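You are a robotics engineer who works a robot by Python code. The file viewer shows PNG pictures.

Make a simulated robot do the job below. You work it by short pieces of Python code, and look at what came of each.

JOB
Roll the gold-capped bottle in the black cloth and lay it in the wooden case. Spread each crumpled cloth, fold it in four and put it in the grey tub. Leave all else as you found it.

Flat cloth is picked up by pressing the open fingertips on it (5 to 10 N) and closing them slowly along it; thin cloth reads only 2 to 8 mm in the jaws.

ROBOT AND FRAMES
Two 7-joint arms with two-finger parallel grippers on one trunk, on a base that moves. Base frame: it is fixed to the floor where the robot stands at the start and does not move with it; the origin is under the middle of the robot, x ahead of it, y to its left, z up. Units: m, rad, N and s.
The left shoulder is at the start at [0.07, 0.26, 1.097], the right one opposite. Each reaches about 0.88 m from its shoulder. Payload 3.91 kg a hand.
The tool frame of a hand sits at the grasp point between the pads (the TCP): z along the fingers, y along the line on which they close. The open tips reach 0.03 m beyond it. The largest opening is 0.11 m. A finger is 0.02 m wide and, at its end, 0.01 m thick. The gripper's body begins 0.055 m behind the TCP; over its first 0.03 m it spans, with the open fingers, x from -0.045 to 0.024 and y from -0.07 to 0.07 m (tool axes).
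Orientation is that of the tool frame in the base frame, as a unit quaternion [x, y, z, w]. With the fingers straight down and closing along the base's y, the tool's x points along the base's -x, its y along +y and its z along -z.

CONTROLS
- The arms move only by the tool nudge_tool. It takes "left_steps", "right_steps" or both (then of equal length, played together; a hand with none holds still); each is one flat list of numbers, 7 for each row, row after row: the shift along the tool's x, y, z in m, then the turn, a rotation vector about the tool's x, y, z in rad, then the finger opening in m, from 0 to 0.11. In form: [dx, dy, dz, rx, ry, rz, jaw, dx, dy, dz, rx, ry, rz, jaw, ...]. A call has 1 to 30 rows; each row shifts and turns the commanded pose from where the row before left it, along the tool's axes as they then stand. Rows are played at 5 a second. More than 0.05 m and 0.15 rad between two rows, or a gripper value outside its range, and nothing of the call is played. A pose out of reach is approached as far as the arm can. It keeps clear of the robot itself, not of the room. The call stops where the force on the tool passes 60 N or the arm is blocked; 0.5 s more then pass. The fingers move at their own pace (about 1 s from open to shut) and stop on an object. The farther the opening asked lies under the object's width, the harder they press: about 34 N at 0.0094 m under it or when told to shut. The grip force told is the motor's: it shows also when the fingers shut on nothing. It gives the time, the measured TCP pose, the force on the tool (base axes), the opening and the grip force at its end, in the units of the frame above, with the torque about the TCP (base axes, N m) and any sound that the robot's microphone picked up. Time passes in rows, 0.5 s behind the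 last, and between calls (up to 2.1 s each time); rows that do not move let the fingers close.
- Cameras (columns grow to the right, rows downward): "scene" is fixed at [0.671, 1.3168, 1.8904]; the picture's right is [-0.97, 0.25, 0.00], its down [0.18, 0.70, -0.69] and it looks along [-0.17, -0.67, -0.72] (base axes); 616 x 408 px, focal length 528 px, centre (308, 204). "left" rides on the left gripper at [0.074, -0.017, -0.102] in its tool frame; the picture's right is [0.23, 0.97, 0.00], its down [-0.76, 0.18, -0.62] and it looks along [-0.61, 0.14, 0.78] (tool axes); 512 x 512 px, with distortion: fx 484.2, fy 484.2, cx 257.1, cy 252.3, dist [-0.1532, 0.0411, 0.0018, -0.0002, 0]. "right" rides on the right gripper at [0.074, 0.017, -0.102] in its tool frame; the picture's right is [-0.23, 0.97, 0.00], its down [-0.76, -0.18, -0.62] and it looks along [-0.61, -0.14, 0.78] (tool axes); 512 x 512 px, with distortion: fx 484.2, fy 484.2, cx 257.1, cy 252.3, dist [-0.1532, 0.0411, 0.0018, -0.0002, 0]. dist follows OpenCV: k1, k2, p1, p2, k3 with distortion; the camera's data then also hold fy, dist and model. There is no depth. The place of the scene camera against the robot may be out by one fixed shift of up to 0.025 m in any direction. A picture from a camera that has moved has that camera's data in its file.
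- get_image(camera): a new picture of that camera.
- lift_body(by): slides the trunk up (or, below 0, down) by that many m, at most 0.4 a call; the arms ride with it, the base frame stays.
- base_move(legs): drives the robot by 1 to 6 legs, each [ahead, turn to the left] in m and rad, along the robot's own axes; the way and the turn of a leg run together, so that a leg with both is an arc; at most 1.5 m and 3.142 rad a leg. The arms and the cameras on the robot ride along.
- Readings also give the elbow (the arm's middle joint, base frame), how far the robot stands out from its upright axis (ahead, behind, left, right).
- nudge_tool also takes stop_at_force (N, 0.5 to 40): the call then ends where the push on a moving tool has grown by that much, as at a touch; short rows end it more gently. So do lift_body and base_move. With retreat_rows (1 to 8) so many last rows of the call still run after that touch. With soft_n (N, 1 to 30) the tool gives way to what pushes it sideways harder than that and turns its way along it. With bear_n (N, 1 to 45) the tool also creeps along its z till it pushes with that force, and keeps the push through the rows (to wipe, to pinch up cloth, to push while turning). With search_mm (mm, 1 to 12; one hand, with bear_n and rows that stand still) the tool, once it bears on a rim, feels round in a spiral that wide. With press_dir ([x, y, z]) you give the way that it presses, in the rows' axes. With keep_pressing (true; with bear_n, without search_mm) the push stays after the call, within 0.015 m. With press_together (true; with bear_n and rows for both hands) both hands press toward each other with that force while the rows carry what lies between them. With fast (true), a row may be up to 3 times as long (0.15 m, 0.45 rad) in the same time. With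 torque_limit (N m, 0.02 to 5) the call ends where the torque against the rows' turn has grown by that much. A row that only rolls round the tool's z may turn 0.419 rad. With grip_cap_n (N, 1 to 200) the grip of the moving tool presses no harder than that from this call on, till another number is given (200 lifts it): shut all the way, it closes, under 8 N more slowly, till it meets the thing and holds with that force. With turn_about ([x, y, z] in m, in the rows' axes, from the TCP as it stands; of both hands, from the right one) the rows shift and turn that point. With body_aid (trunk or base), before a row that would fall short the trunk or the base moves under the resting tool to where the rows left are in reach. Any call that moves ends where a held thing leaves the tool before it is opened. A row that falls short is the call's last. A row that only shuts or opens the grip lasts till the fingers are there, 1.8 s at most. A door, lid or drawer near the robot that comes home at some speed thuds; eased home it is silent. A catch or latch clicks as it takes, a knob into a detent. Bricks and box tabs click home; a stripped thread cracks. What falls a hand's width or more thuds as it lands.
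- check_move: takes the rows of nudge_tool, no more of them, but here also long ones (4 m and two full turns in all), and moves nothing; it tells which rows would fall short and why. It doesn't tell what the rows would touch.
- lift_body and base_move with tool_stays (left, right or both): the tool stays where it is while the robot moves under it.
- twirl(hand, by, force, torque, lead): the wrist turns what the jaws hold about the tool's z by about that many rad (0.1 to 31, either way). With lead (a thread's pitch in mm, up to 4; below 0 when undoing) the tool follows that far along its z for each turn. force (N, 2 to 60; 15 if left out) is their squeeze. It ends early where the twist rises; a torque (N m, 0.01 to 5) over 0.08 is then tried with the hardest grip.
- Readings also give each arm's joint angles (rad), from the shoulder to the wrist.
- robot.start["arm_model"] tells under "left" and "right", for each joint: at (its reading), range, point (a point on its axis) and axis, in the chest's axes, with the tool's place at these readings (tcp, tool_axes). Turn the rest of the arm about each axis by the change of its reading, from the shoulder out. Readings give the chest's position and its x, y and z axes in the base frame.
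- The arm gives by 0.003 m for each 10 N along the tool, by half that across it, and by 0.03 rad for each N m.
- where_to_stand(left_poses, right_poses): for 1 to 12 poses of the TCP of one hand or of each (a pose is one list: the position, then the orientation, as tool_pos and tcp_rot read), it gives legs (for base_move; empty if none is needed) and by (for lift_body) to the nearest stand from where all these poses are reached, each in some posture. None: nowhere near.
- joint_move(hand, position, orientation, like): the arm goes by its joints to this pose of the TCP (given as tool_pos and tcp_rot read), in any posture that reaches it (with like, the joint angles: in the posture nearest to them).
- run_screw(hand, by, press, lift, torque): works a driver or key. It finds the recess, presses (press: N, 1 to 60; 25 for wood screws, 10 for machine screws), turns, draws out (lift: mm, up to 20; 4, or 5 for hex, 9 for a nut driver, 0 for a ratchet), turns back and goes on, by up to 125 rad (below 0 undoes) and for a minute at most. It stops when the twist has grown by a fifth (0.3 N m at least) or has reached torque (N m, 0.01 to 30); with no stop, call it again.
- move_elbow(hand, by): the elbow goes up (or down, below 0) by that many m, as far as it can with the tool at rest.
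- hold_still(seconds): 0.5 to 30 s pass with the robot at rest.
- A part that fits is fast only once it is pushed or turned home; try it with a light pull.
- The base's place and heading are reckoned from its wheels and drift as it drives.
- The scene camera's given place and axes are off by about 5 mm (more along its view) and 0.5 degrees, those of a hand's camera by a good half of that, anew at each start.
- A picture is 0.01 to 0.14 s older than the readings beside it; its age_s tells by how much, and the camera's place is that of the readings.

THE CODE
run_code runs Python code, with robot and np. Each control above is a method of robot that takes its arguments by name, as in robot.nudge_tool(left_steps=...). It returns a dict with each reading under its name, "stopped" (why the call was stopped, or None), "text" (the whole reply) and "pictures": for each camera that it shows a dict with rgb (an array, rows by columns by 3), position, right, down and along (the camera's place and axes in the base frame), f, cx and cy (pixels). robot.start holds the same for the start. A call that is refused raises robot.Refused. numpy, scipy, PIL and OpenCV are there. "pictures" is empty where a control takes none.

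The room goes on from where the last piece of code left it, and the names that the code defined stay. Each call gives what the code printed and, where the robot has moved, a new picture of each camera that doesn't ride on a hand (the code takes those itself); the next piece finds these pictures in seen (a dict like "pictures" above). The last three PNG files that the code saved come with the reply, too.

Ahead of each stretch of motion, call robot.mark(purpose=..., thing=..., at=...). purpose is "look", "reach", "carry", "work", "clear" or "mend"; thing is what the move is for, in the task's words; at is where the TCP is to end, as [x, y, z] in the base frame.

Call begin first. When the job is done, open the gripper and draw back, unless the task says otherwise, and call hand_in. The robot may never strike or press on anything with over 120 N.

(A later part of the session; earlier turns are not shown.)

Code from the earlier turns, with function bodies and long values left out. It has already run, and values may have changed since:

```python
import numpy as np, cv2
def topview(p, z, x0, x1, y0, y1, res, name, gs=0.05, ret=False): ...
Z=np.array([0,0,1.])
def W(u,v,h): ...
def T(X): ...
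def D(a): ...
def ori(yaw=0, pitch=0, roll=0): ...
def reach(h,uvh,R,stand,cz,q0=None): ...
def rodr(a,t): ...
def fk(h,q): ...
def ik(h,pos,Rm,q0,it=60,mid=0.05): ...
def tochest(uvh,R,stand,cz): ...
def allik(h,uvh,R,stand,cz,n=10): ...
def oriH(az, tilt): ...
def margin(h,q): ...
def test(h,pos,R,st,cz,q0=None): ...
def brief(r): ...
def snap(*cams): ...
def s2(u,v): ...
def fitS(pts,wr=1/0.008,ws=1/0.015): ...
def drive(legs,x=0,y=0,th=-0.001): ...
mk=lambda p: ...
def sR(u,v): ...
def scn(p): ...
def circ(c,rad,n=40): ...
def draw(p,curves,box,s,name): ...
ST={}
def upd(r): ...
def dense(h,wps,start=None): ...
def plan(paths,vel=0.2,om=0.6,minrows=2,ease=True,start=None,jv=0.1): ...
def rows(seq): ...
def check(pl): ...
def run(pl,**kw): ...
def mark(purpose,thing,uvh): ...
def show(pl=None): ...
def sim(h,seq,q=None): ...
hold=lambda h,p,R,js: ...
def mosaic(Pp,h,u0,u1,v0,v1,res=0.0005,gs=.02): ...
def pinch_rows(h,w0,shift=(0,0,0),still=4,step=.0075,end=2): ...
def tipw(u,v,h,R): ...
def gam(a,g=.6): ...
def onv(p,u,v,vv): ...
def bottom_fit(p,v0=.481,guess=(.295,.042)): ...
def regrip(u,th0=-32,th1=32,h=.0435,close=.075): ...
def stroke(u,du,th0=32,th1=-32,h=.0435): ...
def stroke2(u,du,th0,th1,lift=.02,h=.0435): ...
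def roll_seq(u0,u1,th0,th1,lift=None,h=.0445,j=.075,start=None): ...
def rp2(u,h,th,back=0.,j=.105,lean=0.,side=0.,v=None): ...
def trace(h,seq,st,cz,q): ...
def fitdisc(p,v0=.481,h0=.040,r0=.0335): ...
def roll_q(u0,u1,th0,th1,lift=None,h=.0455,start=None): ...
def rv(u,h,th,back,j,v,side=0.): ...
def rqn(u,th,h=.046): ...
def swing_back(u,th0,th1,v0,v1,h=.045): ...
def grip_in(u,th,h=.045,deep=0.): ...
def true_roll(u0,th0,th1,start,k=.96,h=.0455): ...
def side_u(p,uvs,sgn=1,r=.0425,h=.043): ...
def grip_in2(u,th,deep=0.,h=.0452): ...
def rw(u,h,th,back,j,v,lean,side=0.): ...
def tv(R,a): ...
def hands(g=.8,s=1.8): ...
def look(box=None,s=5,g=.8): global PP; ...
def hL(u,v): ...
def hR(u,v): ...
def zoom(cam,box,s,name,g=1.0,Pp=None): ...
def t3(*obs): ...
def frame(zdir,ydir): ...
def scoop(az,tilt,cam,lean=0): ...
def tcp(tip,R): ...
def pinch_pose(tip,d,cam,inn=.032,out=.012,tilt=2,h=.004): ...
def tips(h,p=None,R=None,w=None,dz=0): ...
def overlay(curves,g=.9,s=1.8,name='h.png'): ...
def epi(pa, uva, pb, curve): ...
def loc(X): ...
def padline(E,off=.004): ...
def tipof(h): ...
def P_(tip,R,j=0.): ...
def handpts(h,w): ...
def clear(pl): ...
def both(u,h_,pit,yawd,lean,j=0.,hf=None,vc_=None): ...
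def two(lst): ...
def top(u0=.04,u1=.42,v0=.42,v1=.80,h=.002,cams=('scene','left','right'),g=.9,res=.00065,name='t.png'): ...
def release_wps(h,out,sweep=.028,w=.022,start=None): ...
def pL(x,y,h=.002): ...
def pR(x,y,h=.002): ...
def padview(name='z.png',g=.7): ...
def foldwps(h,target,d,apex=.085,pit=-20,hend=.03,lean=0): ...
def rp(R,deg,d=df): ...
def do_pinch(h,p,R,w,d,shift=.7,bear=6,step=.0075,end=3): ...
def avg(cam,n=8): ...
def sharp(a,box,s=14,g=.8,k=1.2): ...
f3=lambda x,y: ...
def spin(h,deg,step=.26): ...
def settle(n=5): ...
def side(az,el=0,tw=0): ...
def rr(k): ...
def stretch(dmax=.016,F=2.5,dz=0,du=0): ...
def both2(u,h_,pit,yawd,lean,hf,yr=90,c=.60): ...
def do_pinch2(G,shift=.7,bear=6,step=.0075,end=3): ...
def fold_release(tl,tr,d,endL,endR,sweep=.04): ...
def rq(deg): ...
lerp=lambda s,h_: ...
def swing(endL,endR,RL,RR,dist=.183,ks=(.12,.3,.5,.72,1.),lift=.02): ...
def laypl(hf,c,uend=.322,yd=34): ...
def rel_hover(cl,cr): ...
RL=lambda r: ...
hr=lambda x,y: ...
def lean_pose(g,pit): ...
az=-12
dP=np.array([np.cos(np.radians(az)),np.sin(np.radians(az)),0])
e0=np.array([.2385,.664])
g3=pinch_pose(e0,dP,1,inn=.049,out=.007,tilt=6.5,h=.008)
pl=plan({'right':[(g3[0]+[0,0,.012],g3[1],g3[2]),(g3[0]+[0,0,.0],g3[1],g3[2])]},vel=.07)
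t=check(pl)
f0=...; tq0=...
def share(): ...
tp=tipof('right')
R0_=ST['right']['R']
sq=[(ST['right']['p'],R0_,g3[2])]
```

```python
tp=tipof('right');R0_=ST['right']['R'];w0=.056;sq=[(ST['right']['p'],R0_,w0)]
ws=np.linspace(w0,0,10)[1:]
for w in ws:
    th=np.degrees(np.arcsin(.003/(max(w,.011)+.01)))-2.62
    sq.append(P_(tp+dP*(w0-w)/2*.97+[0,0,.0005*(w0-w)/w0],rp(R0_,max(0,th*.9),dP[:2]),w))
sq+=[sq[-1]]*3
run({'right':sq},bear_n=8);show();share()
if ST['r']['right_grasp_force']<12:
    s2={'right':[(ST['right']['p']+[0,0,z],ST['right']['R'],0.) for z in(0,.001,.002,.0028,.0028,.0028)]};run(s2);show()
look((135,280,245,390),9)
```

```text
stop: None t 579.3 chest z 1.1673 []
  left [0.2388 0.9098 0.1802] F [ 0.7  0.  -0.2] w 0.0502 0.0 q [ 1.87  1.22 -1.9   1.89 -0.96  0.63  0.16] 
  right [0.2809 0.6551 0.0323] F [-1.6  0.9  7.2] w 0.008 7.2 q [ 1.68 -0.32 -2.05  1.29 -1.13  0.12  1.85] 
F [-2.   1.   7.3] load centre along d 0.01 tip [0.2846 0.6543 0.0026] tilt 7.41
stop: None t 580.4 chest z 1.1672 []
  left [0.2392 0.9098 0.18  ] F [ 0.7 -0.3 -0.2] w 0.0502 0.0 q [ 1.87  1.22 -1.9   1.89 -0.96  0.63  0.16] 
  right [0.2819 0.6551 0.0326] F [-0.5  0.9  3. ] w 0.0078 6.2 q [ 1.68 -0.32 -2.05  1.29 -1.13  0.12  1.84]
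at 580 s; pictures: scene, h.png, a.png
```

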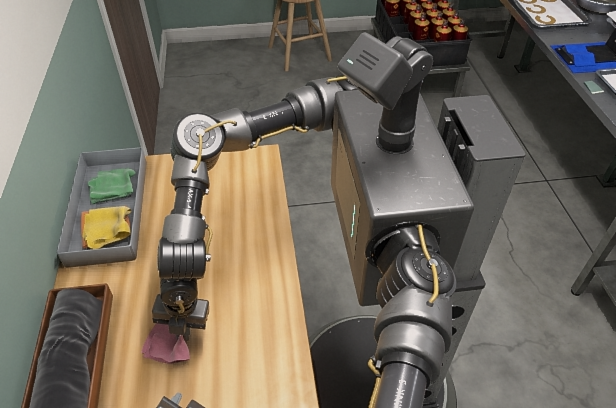

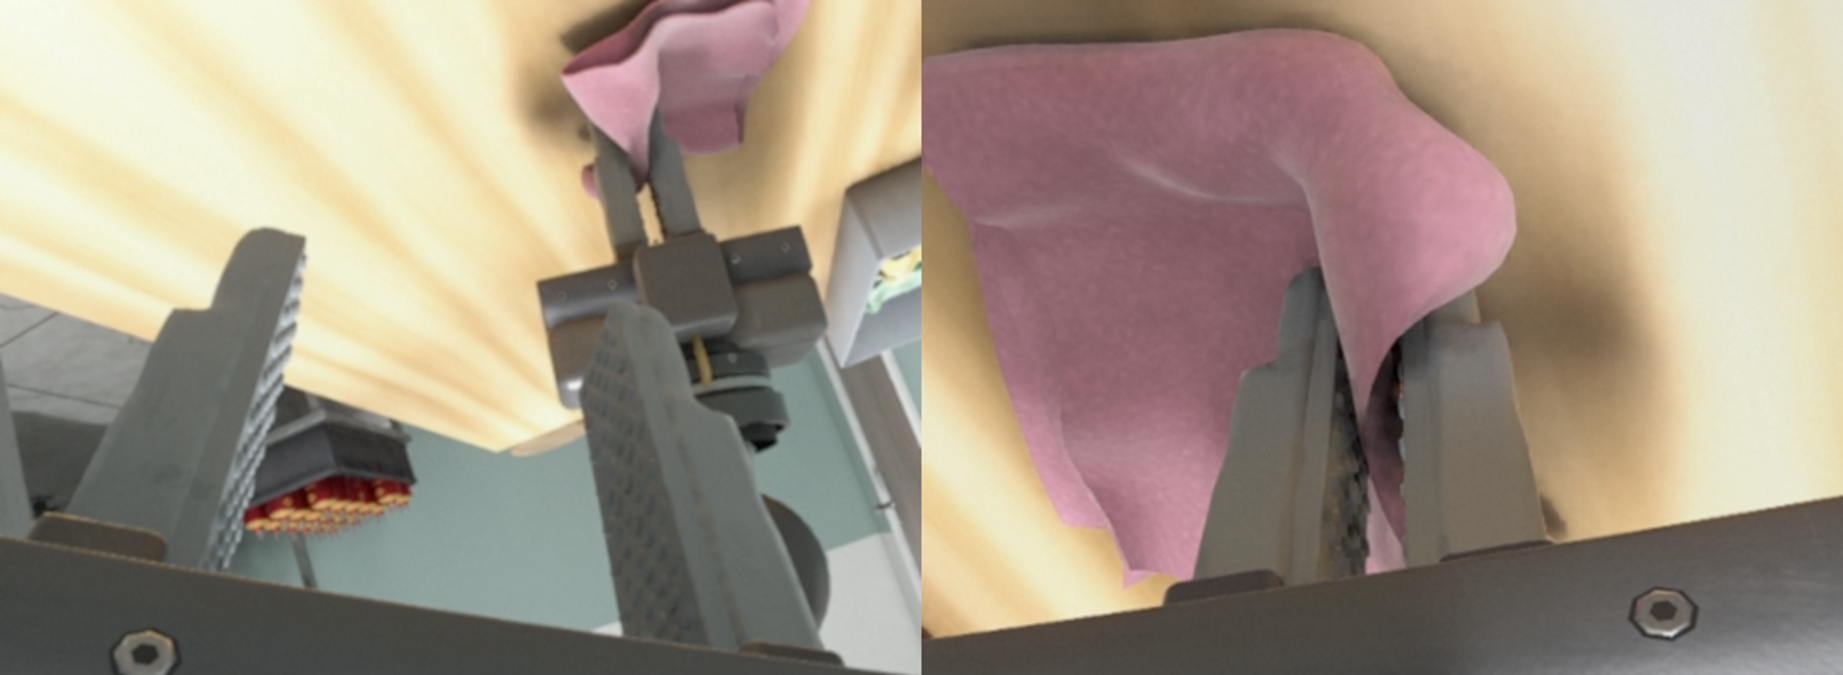

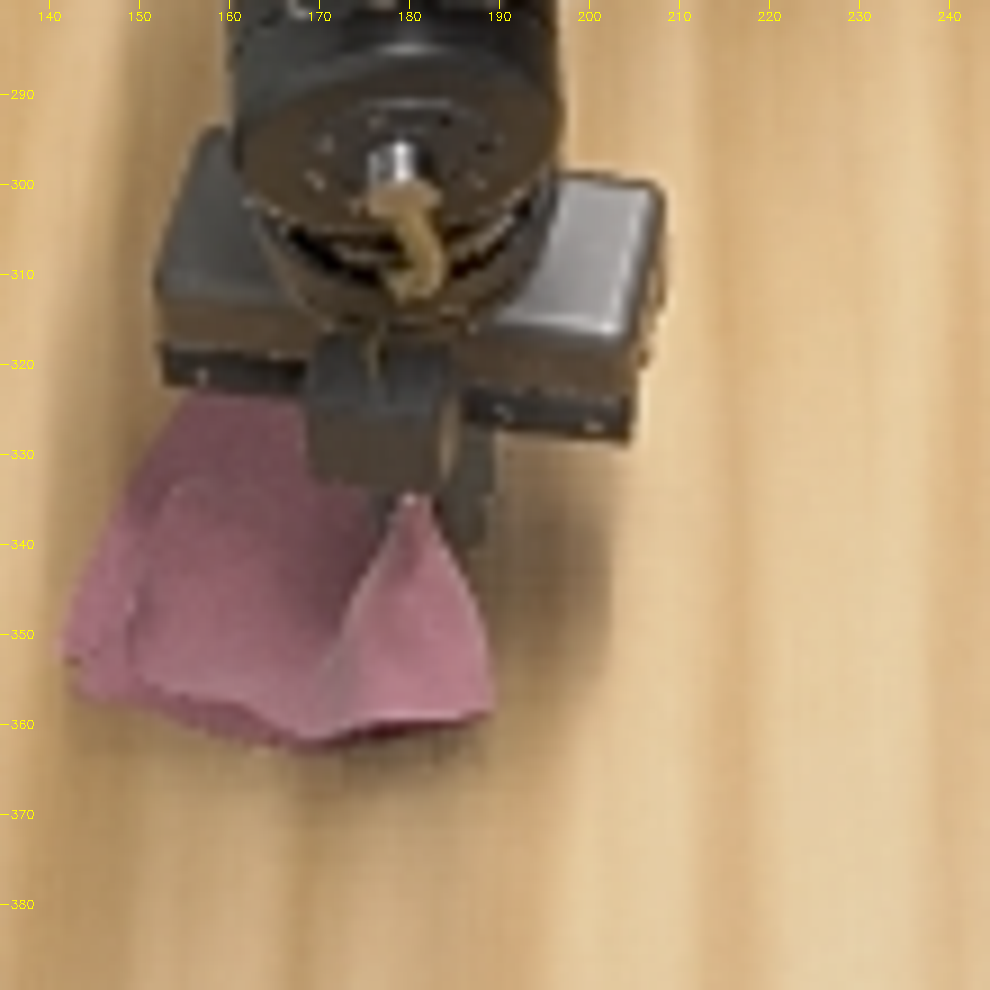

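```python
s2={'right':[(ST['right']['p']+[0,0,z],ST['right']['R'],0.) for z in(0,.001,.002,.0025,.0025,.0025)]};run(s2);show()
if ST['r']['right_grasp_force']>12:
    tg=tipof('right');Rg=ST['right']['R']
    pl=plan({'right':[P_(tg+[0.004,0,.03],Rg,0),P_(tg+[.02,-.006,.075],ori(84,9,0),0)]},vel=.08)
    mark('carry','folded pink cloth',(.46,.14,.06));run(pl);show(pl)
look((135,280,245,390),9)
```

```text
stop: None t 581.5 chest z 1.1672 []
  left [0.2396 0.9098 0.1798] F [ 0.7 -0.1 -0.3] w 0.0502 0.0 q [ 1.87  1.22 -1.9   1.89 -0.96  0.63  0.16] 
  right [0.2817 0.6549 0.0342] F [0.2 0.4 0.7] w 0.0076 5.6 q [ 1.69 -0.31 -2.05  1.3  -1.14  0.12  1.85]
at 582 s; pictures: scene, h.png, a.png
```

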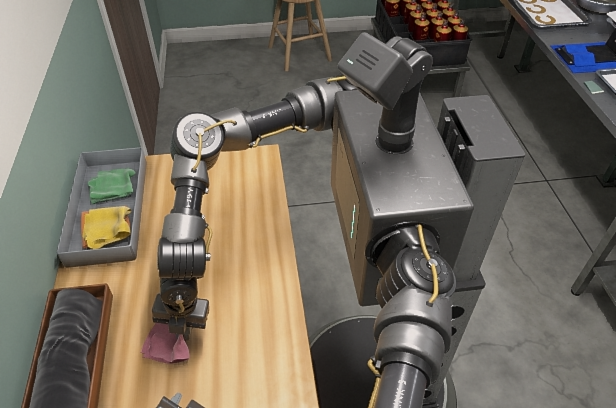

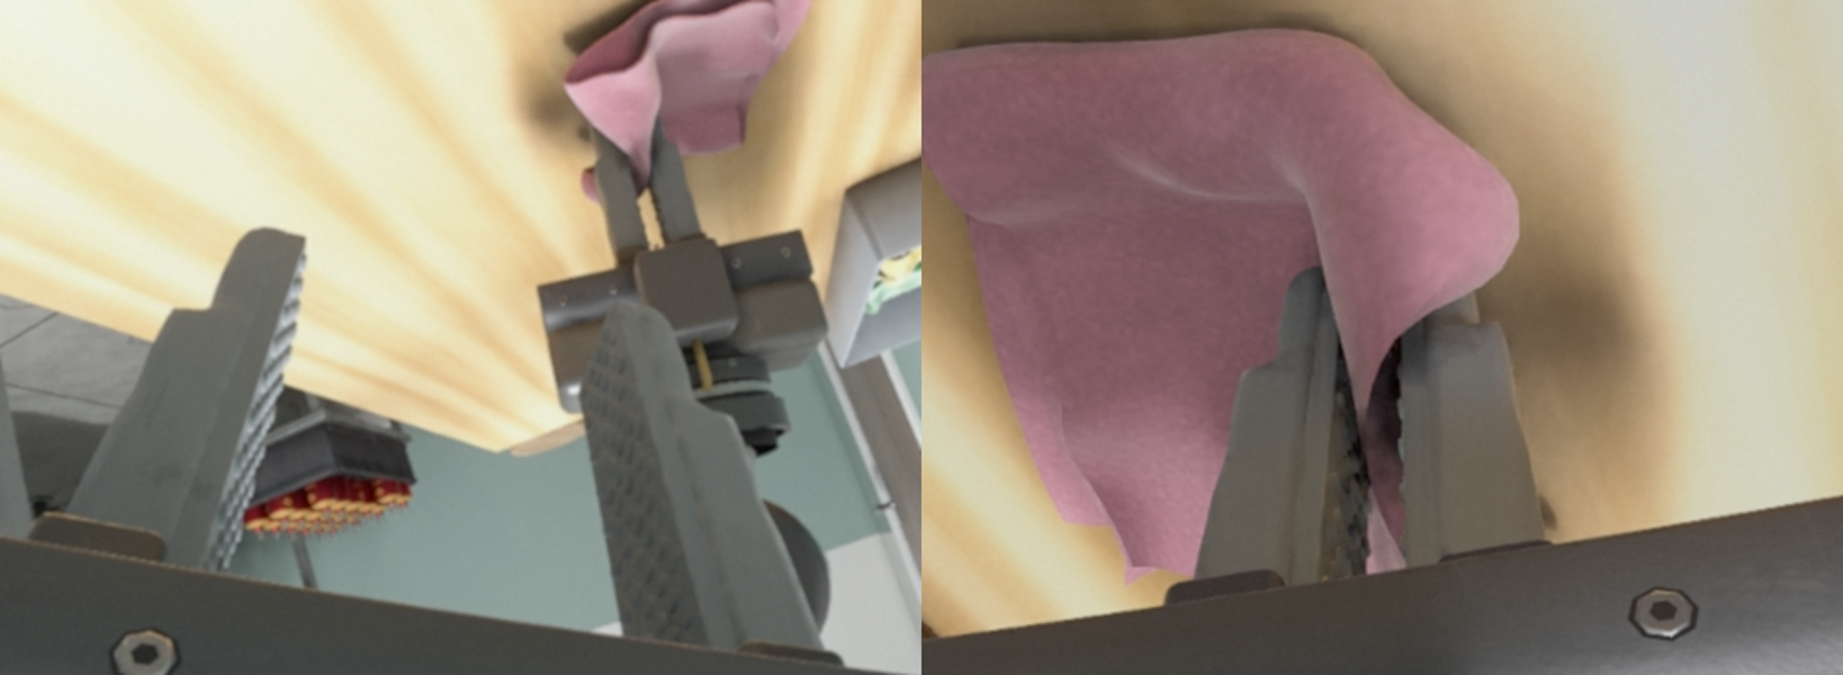

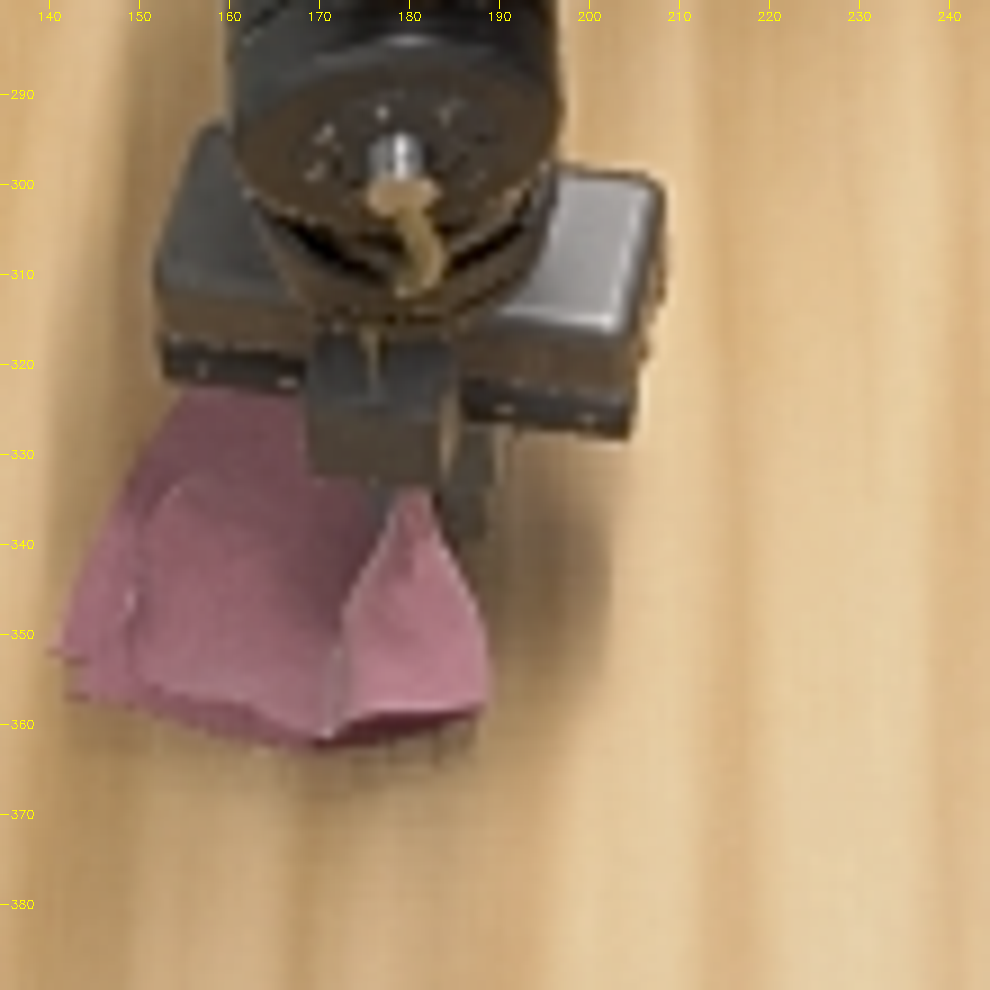

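```python
s2={'right':[(ST['right']['p']+[0,0,z],ST['right']['R'],0.) for z in(0,.001,.002,.002,.002,.002)]};run(s2);show();print(ST['r']['text'][:1500])
```

```text
stop: None t 582.6 chest z 1.1672 []
  left [0.2396 0.9099 0.1798] F [ 0.6 -0.1  0. ] w 0.0502 0.1 q [ 1.87  1.22 -1.9   1.89 -0.96  0.63  0.16] 
  right [0.2819 0.6546 0.0365] F [0.3 0.1 0.5] w 0.0076 5.6 q [ 1.69 -0.31 -2.05  1.3  -1.14  0.12  1.85] 
time_s: 582.6
left_tool_pos: [0.7953, 0.9351, 0.9798]
left_tcp_rot: [0.867, 0.345, -0.17, 0.317]
left_force: [0.6, -0.1, 0.0]
left_mean force: [0.74, -0.17, -0.19]
left_torque: [0.02, 0.06, -0.07]
left_grip_width: 0.0502
left_grasp_force: 0.1
left_joint angles: [1.869, 1.216, -1.904, 1.89, -0.956, 0.627, 0.155]
left_elbow: [0.59, 1.223, 1.204]
right_tool_pos: [0.8078, 0.6766, 0.8365]
right_tcp_rot: [-0.583, 0.81, -0.052, 0.037]
right_force: [0.3, 0.1, 0.5]
right_mean force: [0.29, 0.09, 0.49]
right_torque: [-0.02, 0.07, -0.03]
right_grip_width: 0.0076
right_grasp_force: 5.6
right_joint angles: [1.689, -0.312, -2.047, 1.3, -1.14, 0.119, 1.847]
right_elbow: [0.703, 0.484, 1.195]
right joints allow a turn about the tool's z of: [1.222, -5.061]
trunk travel left (down, up): [-0.677, 0.263]
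robot x, y, heading: [0.2992, 0.6463, -0.113]
stands out: [0.56, 0.28, 0.68, 0.33]
chest position: [0.2982, 0.6482, 1.1672]
chest axes: [[0.9936, -0.1126, -0.0001], [0.1126, 0.9936, -0.0003], [0.0002, 0.0003, 1.0]]
at 583 s; pictures: scene
```

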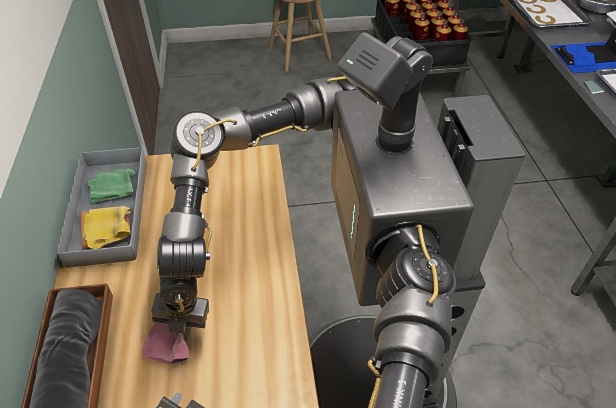

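```python
p=ST['right']['p'];R=ST['right']['R']
s2={'right':[(p,R,0.),(p+[0,0,-.002],R,.011),(p+[0,0,-.003],R,0.),(p+[0,0,-.003],R,0.),(p+[0,0,-.003],R,0.)]};run(s2);show()
look((135,280,245,390),9)
```

```text
stop: None t 583.5 chest z 1.1673 []
  left [0.2395 0.9098 0.1798] F [ 0.8 -0.1 -0.2] w 0.0502 0.1 q [ 1.87  1.22 -1.9   1.89 -0.96  0.63  0.16] 
  right [0.2817 0.6548 0.034 ] F [0.6 0.3 1.1] w 0.0062 17.0 q [ 1.68 -0.31 -2.05  1.3  -1.13  0.11  1.85]
at 584 s; pictures: scene, h.png, a.png
```

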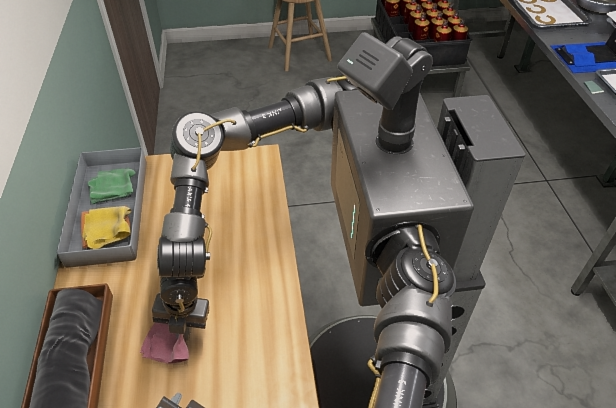

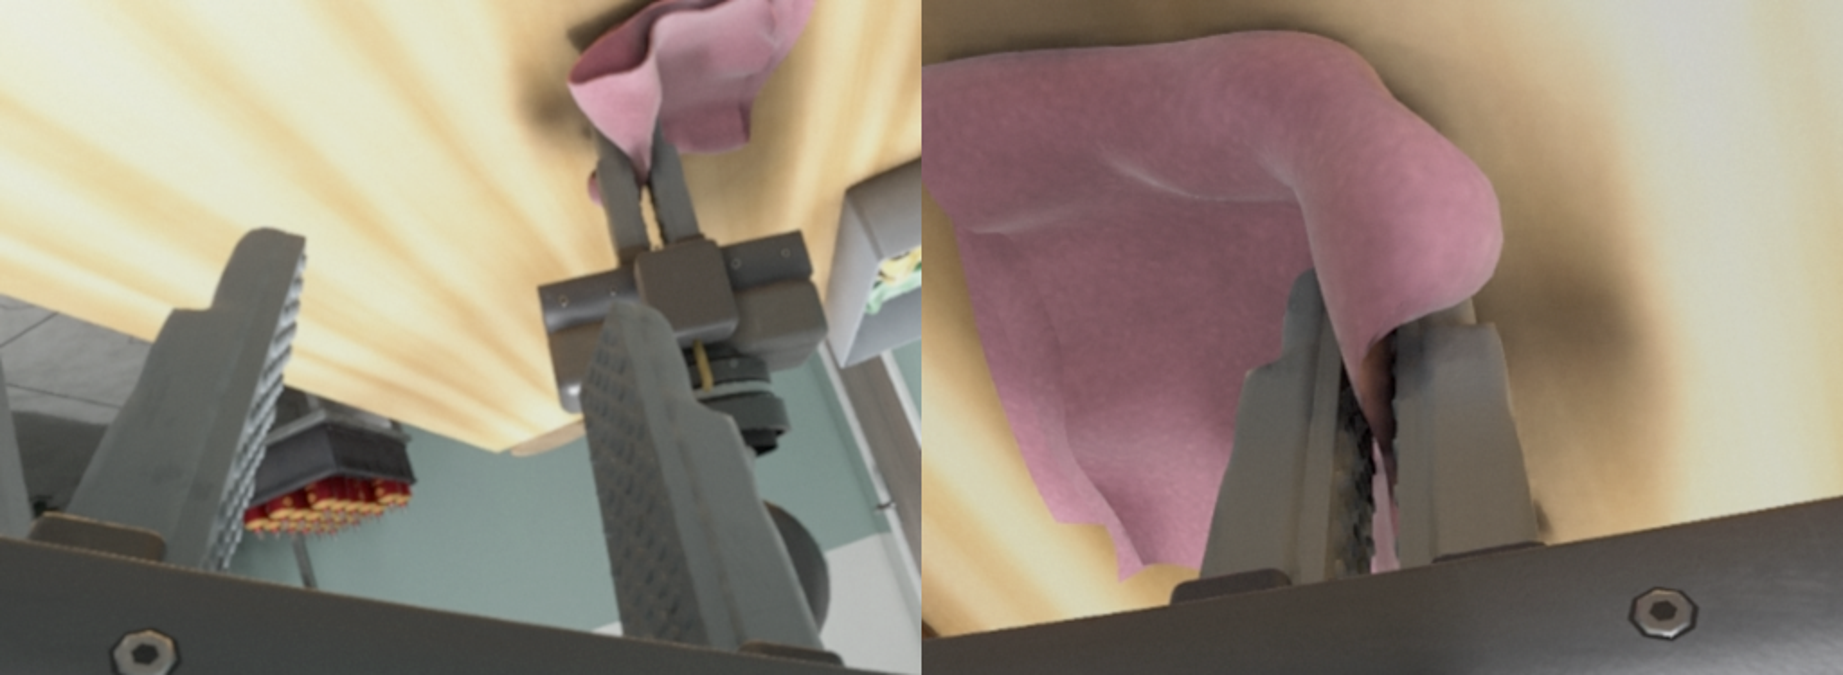

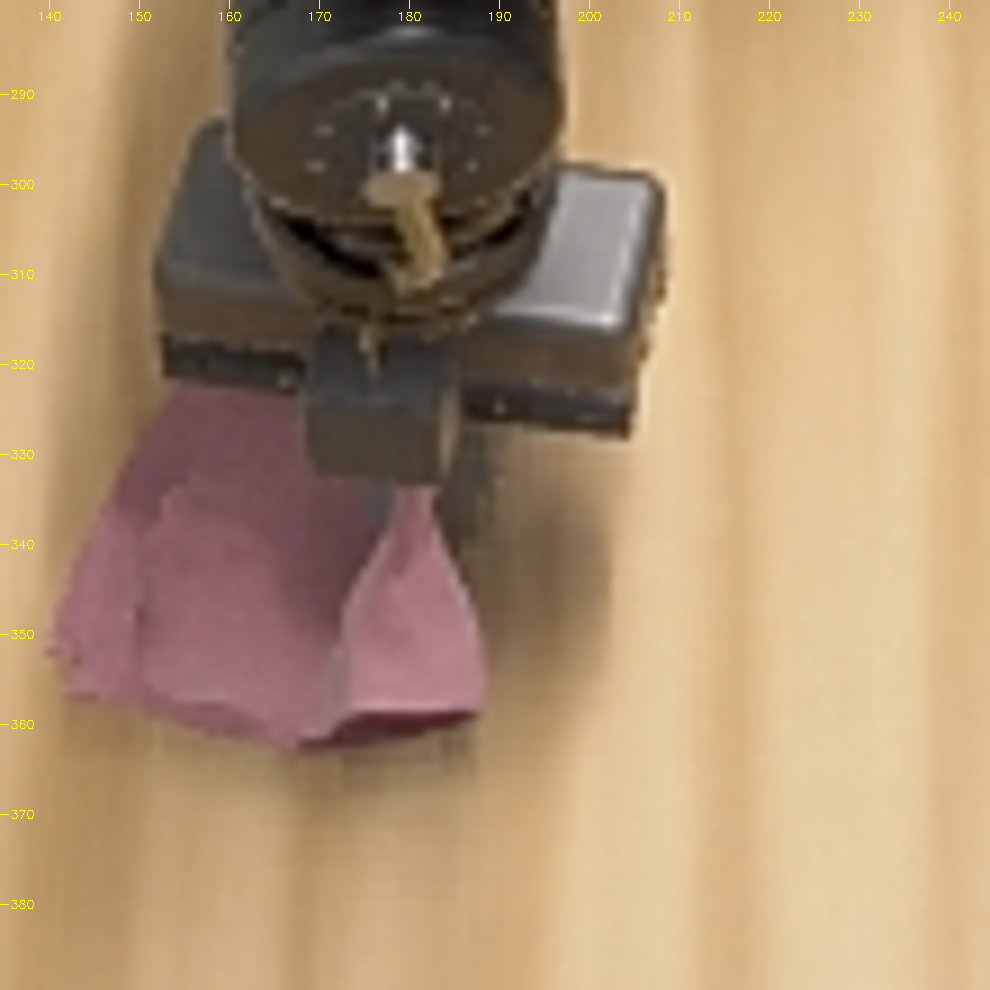

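```python
tg=tipof('right');Rg=ST['right']['R']
pl=plan({'right':[P_(tg+[0.004,0,.03],Rg,0),P_(tg+[.02,-.008,.075],ori(80,9,0),0)]},vel=.08)
mark('carry','folded pink cloth',(.46,.14,.06));run(pl);show(pl);look((135,270,245,380),9)
```

```text
stop: None t 585.1 chest z 1.1672 []
  left [0.2396 0.9098 0.1797] F [ 0.8 -0.1 -0.2] w 0.0502 0.1 q [ 1.87  1.22 -1.9   1.89 -0.96  0.63  0.16] 
  right [0.3011 0.6459 0.1085] F [0.7 0.2 0.3] w 0.0062 16.1 q [ 1.82 -0.25 -1.96  1.36 -1.19  0.17  1.8 ] err [ 0.3 -0.2 -0.4] mm 0.5 deg
at 585 s; pictures: scene, h.png, a.png
```

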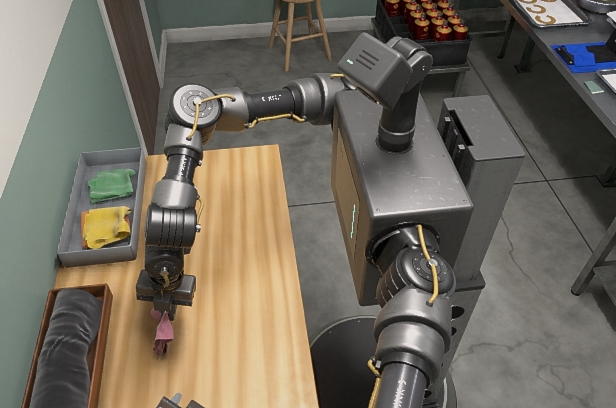

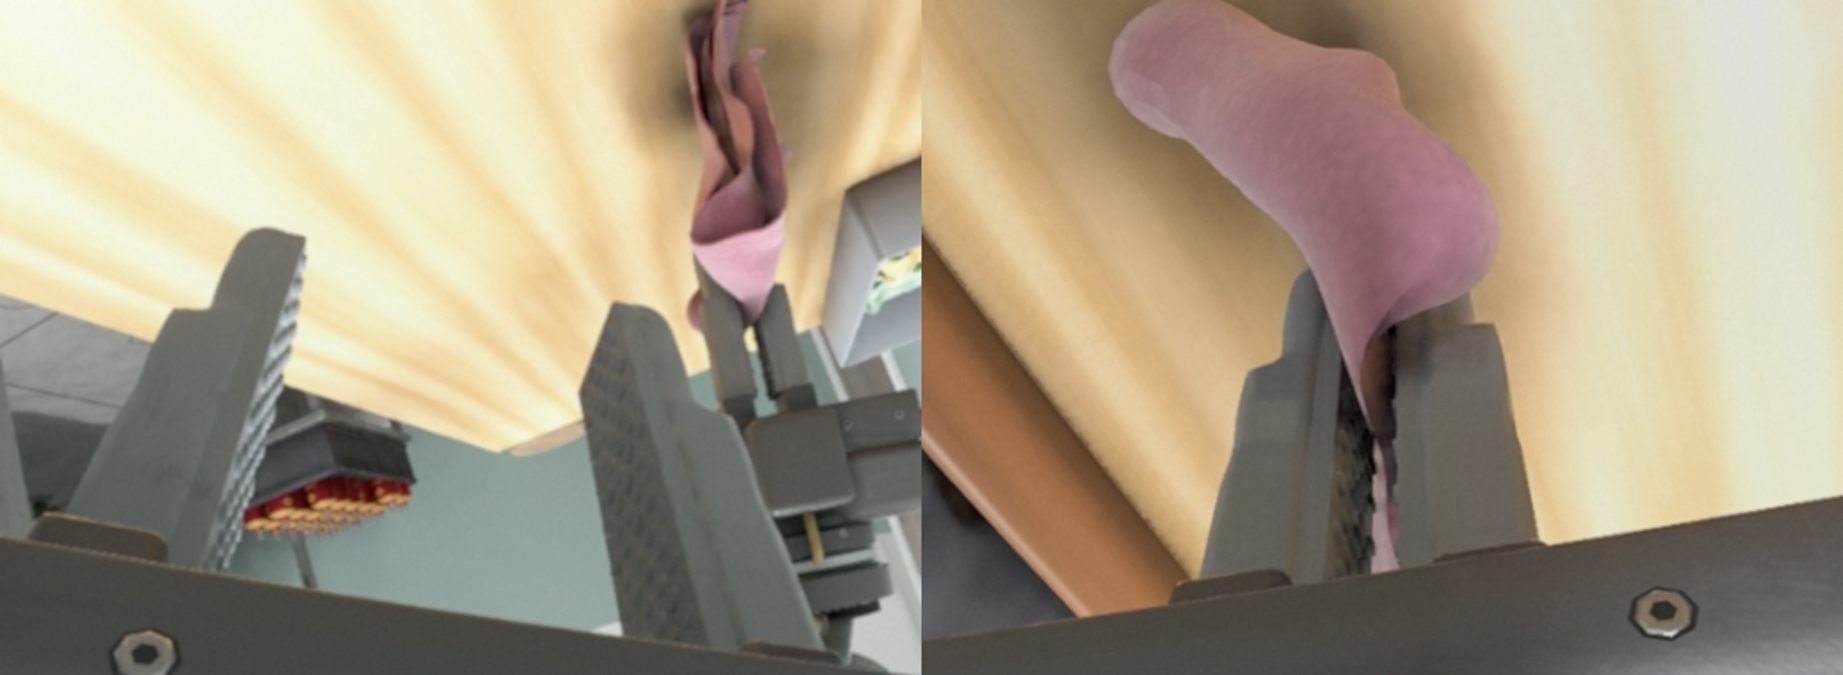

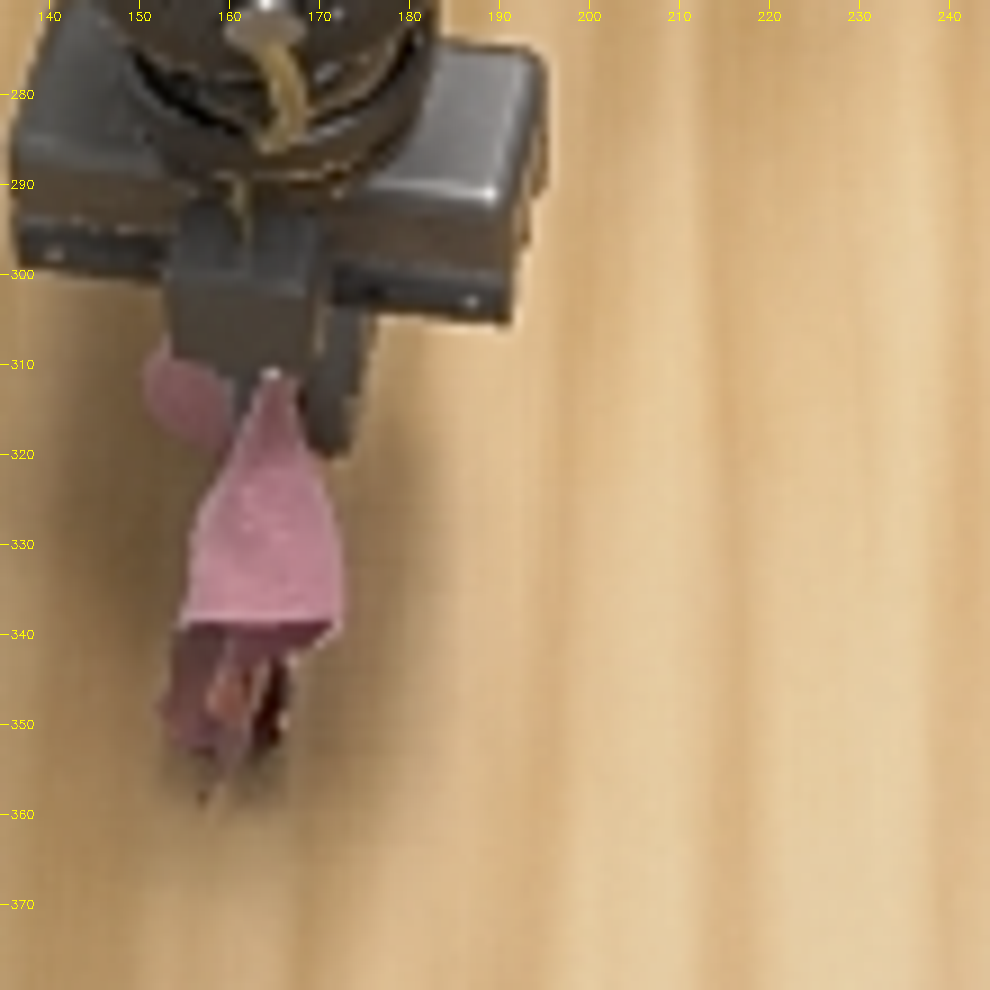

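```python
wr=[P_((.315,.63,.125),ori(83,10,0),0),P_((.35,.51,.178),ori(87,13,0),0),P_((.43,.29,.182),ori(90,19,0),0),P_((.528,.158,.15),ori(90,24,0),0)]
pl=plan({'right':wr},vel=.15);t=check(pl);print(len(pl['right']),t[:300],clear(pl))
if 'short' not in t:
    run(pl);show(pl);settle(4);look((50,110,180,250),8)
```

```text
22 every row is in reach {'right': {}}
stop: None t 589.9 chest z 1.1681 []
  left [0.2397 0.9094 0.1798] F [ 0.6 -0.1  0. ] w 0.0502 0.0 q [ 1.87  1.22 -1.91  1.89 -0.96  0.63  0.16] 
  right [0.5167 0.159  0.1788] F [0.3 0.2 0. ] w 0.0062 16.4 q [ 1.88  0.57 -2.17  1.03 -0.95  0.23  0.56] err [0.9 1.  1.4] mm 0.4 deg
changed px 76151
changed px 0
at 590 s; pictures: scene, h.png, a.png
```

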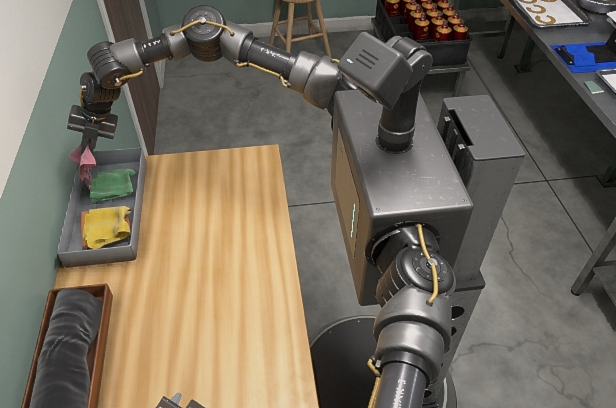

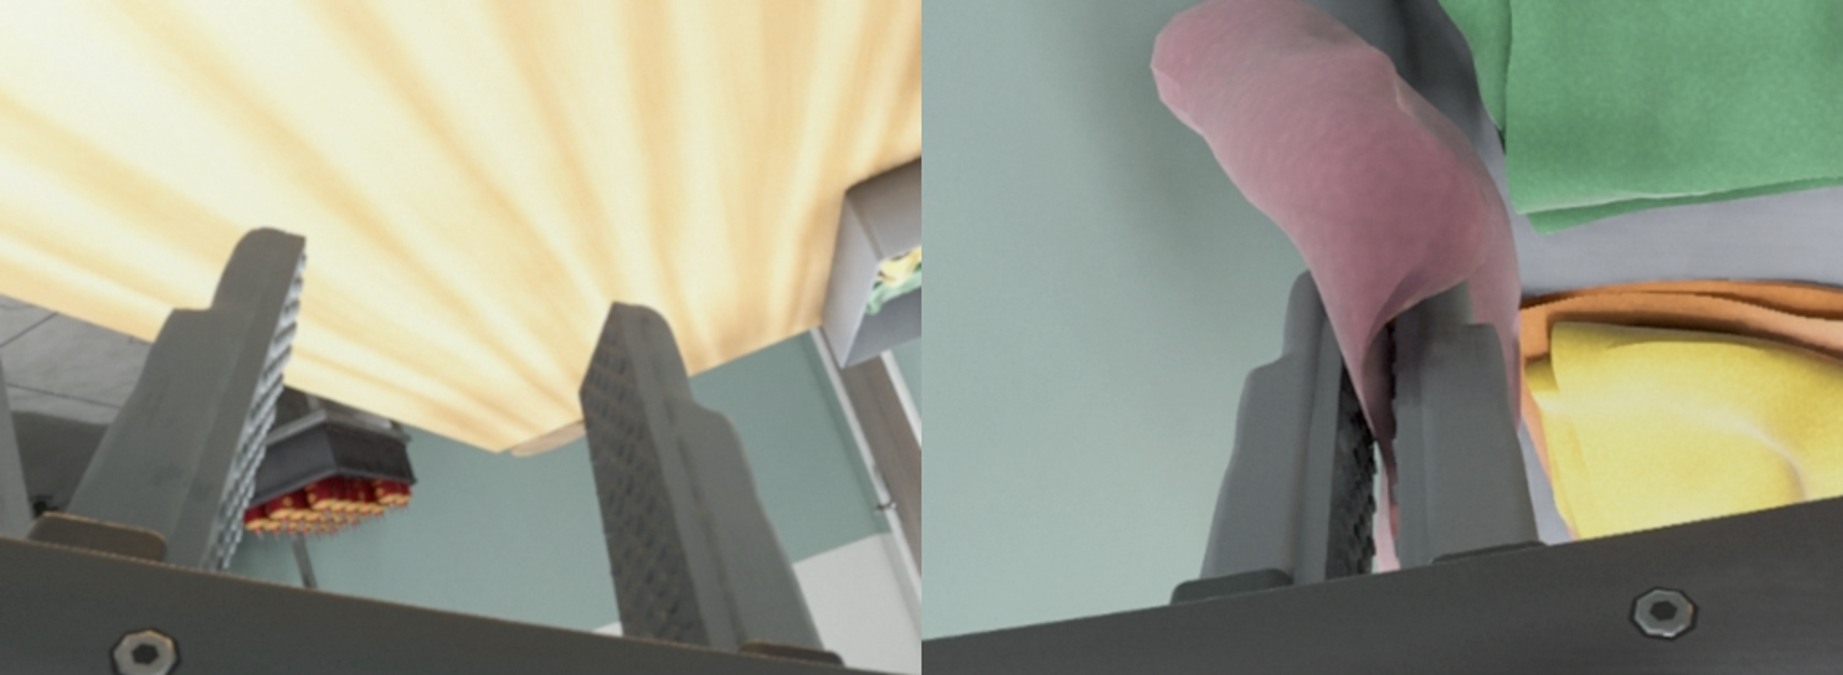

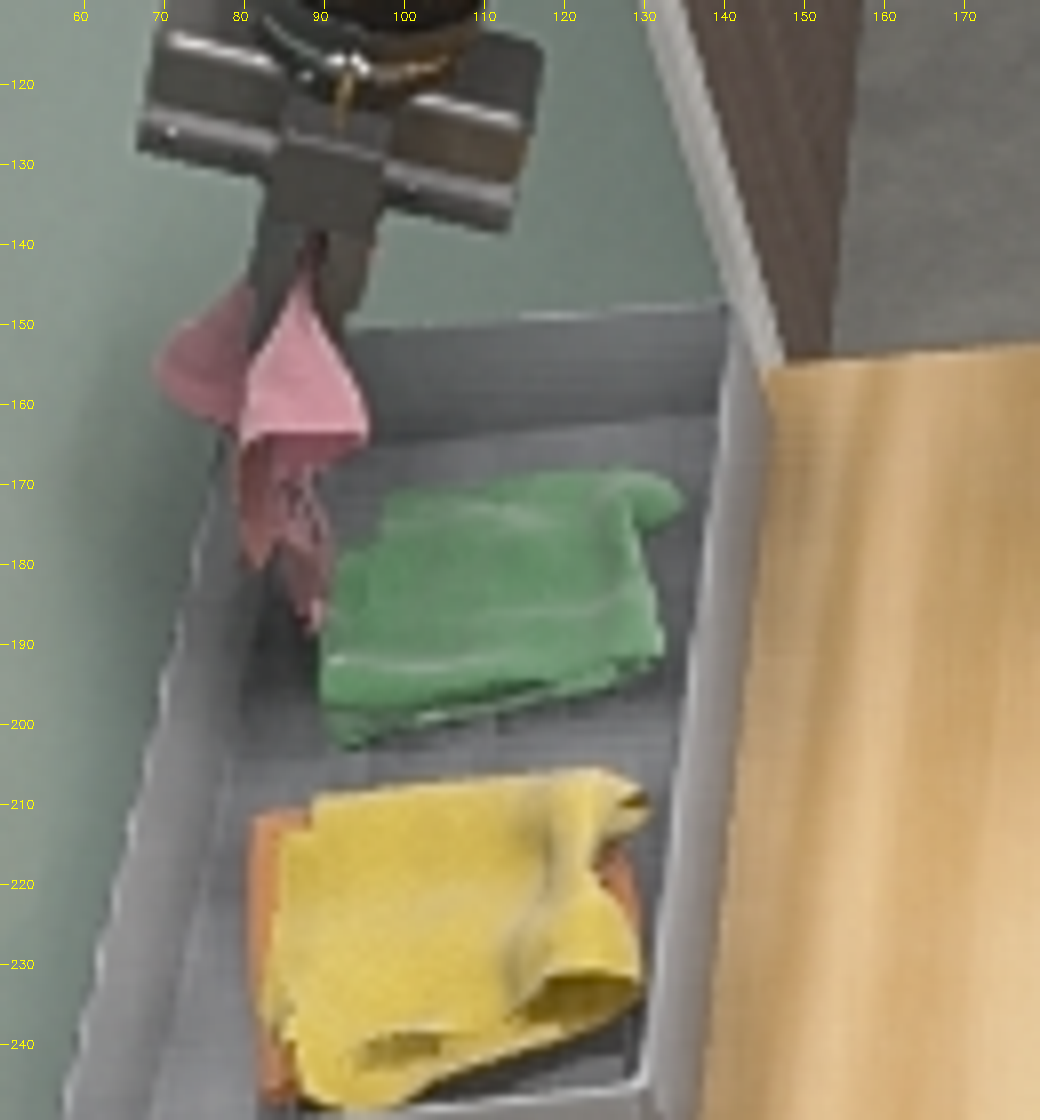

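```python
S=[(.534,.158,.116,24),(.518,.154,.094,23),(.494,.148,.07,21),(.476,.143,.049,19),(.468,.141,.034,18)]
pl=plan({'right':[P_(s[:3],ori(90,s[3],0),0) for s in S]},vel=.07);t=check(pl);print(len(pl['right']),t[:300],clear(pl))
if 'short' not in t:
    run(pl);show(pl);look((50,110,180,250),8)
```

```text
13 every row is in reach {'right': {'tubF': (0.029, 12)}}
stop: None t 593.0 chest z 1.1666 []
  left [0.2398 0.9099 0.1796] F [ 0.7 -0.1 -0.1] w 0.0502 0.0 q [ 1.87  1.22 -1.9   1.89 -0.96  0.63  0.16] 
  right [0.4592 0.1416 0.0629] F [ 0.8  0.1 -0.2] w 0.0062 15.8 q [ 1.73  0.68 -2.18  1.19 -0.86  0.12  0.6 ] err [0.5 0.6 0.4] mm 0.3 deg
at 593 s; pictures: scene, h.png, a.png
```

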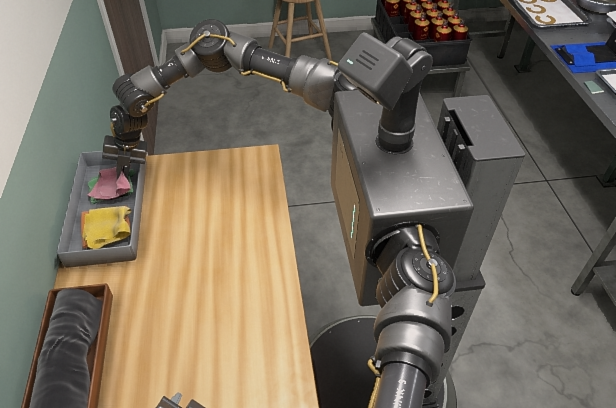

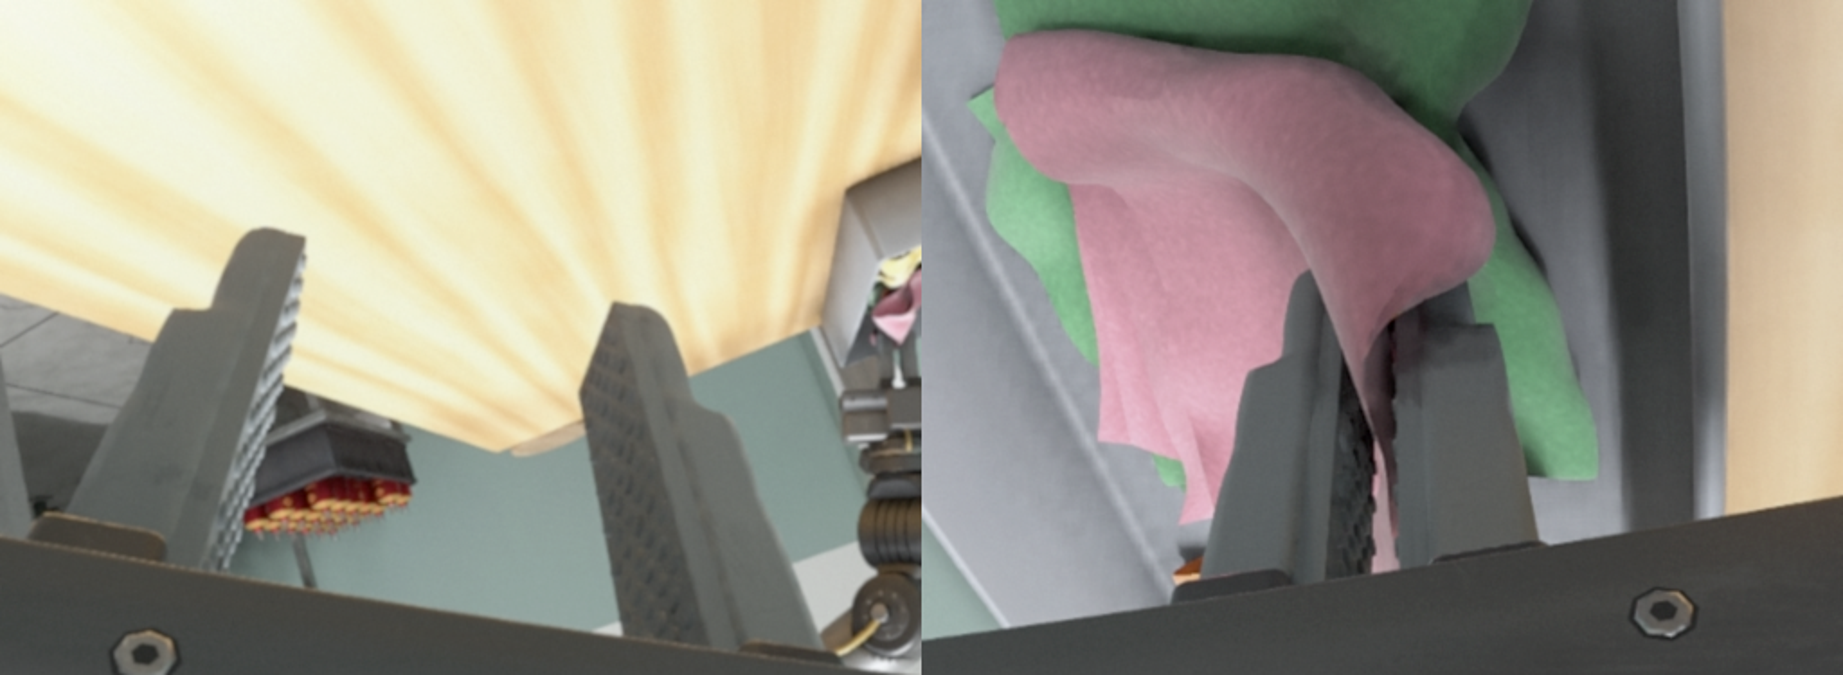

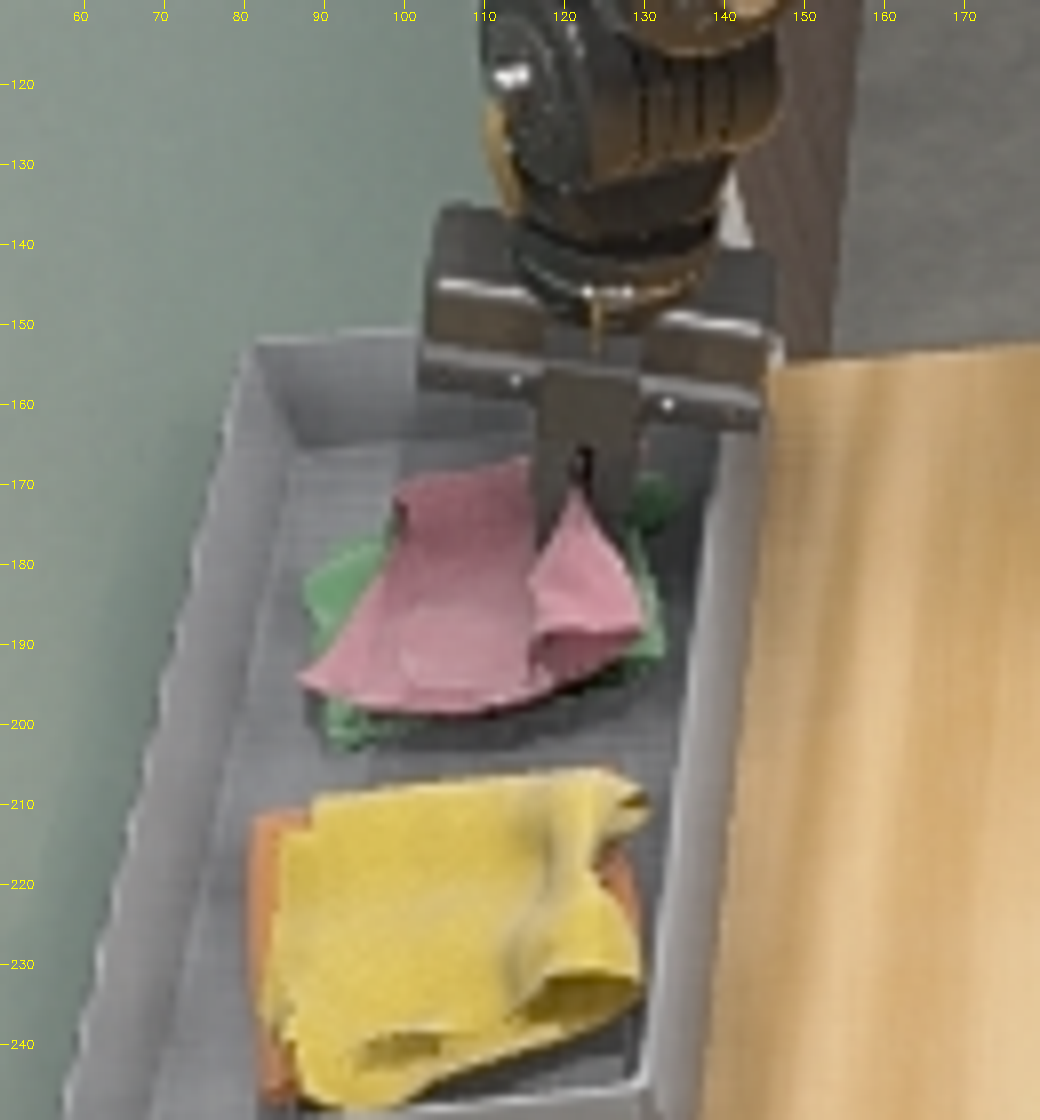

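```python
pa=plan({'right':[P_((.470,.141,.027),ori(90,17,0),0)]},vel=.04)
pb=plan({'right':[P_((.470,.141,.028),ori(90,15,0),.028)]},vel=.02,minrows=4,ease=False,start={'right':pa['right'][-1]})
pc=plan({'right':[P_((.460,.141,.03),ori(90,10,0),.028),P_((.456,.141,.055),ori(90,6,0),.028),P_((.452,.143,.10),ori(90,4,0),.028)]},vel=.09,start={'right':pb['right'][-1]})
full={'right':pa['right']+pb['right'][1:]+pc['right'][1:]};t=check(full);print(len(full['right']),t[:300],clear(full))
if 'short' not in t:
    mark('clear','folded pink cloth',full['right'][-1][0]);run(full);show(full);look((50,130,180,270),8);top(.38,.62,.02,.42,h=.02,cams=('scene','right'),res=.00046)
```

```text
13 every row is in reach {'right': {'tubF': (0.012, 8)}}
stop: None t 596.0 chest z 1.1676 []
  left [0.2397 0.9096 0.1797] F [ 0.5 -0.3  0.1] w 0.0502 0.1 q [ 1.87  1.22 -1.9   1.89 -0.96  0.63  0.16] 
  right [0.4502 0.1424 0.1301] F [0.7 0.4 0.3] w 0.0281 0.1 q [ 1.81  0.5  -2.22  0.86 -1.21  0.48  0.4 ] err [ 0.3 -0.6  0.2] mm 0.3 deg
at 596 s; pictures: scene, h.png, a.png, t.png
```

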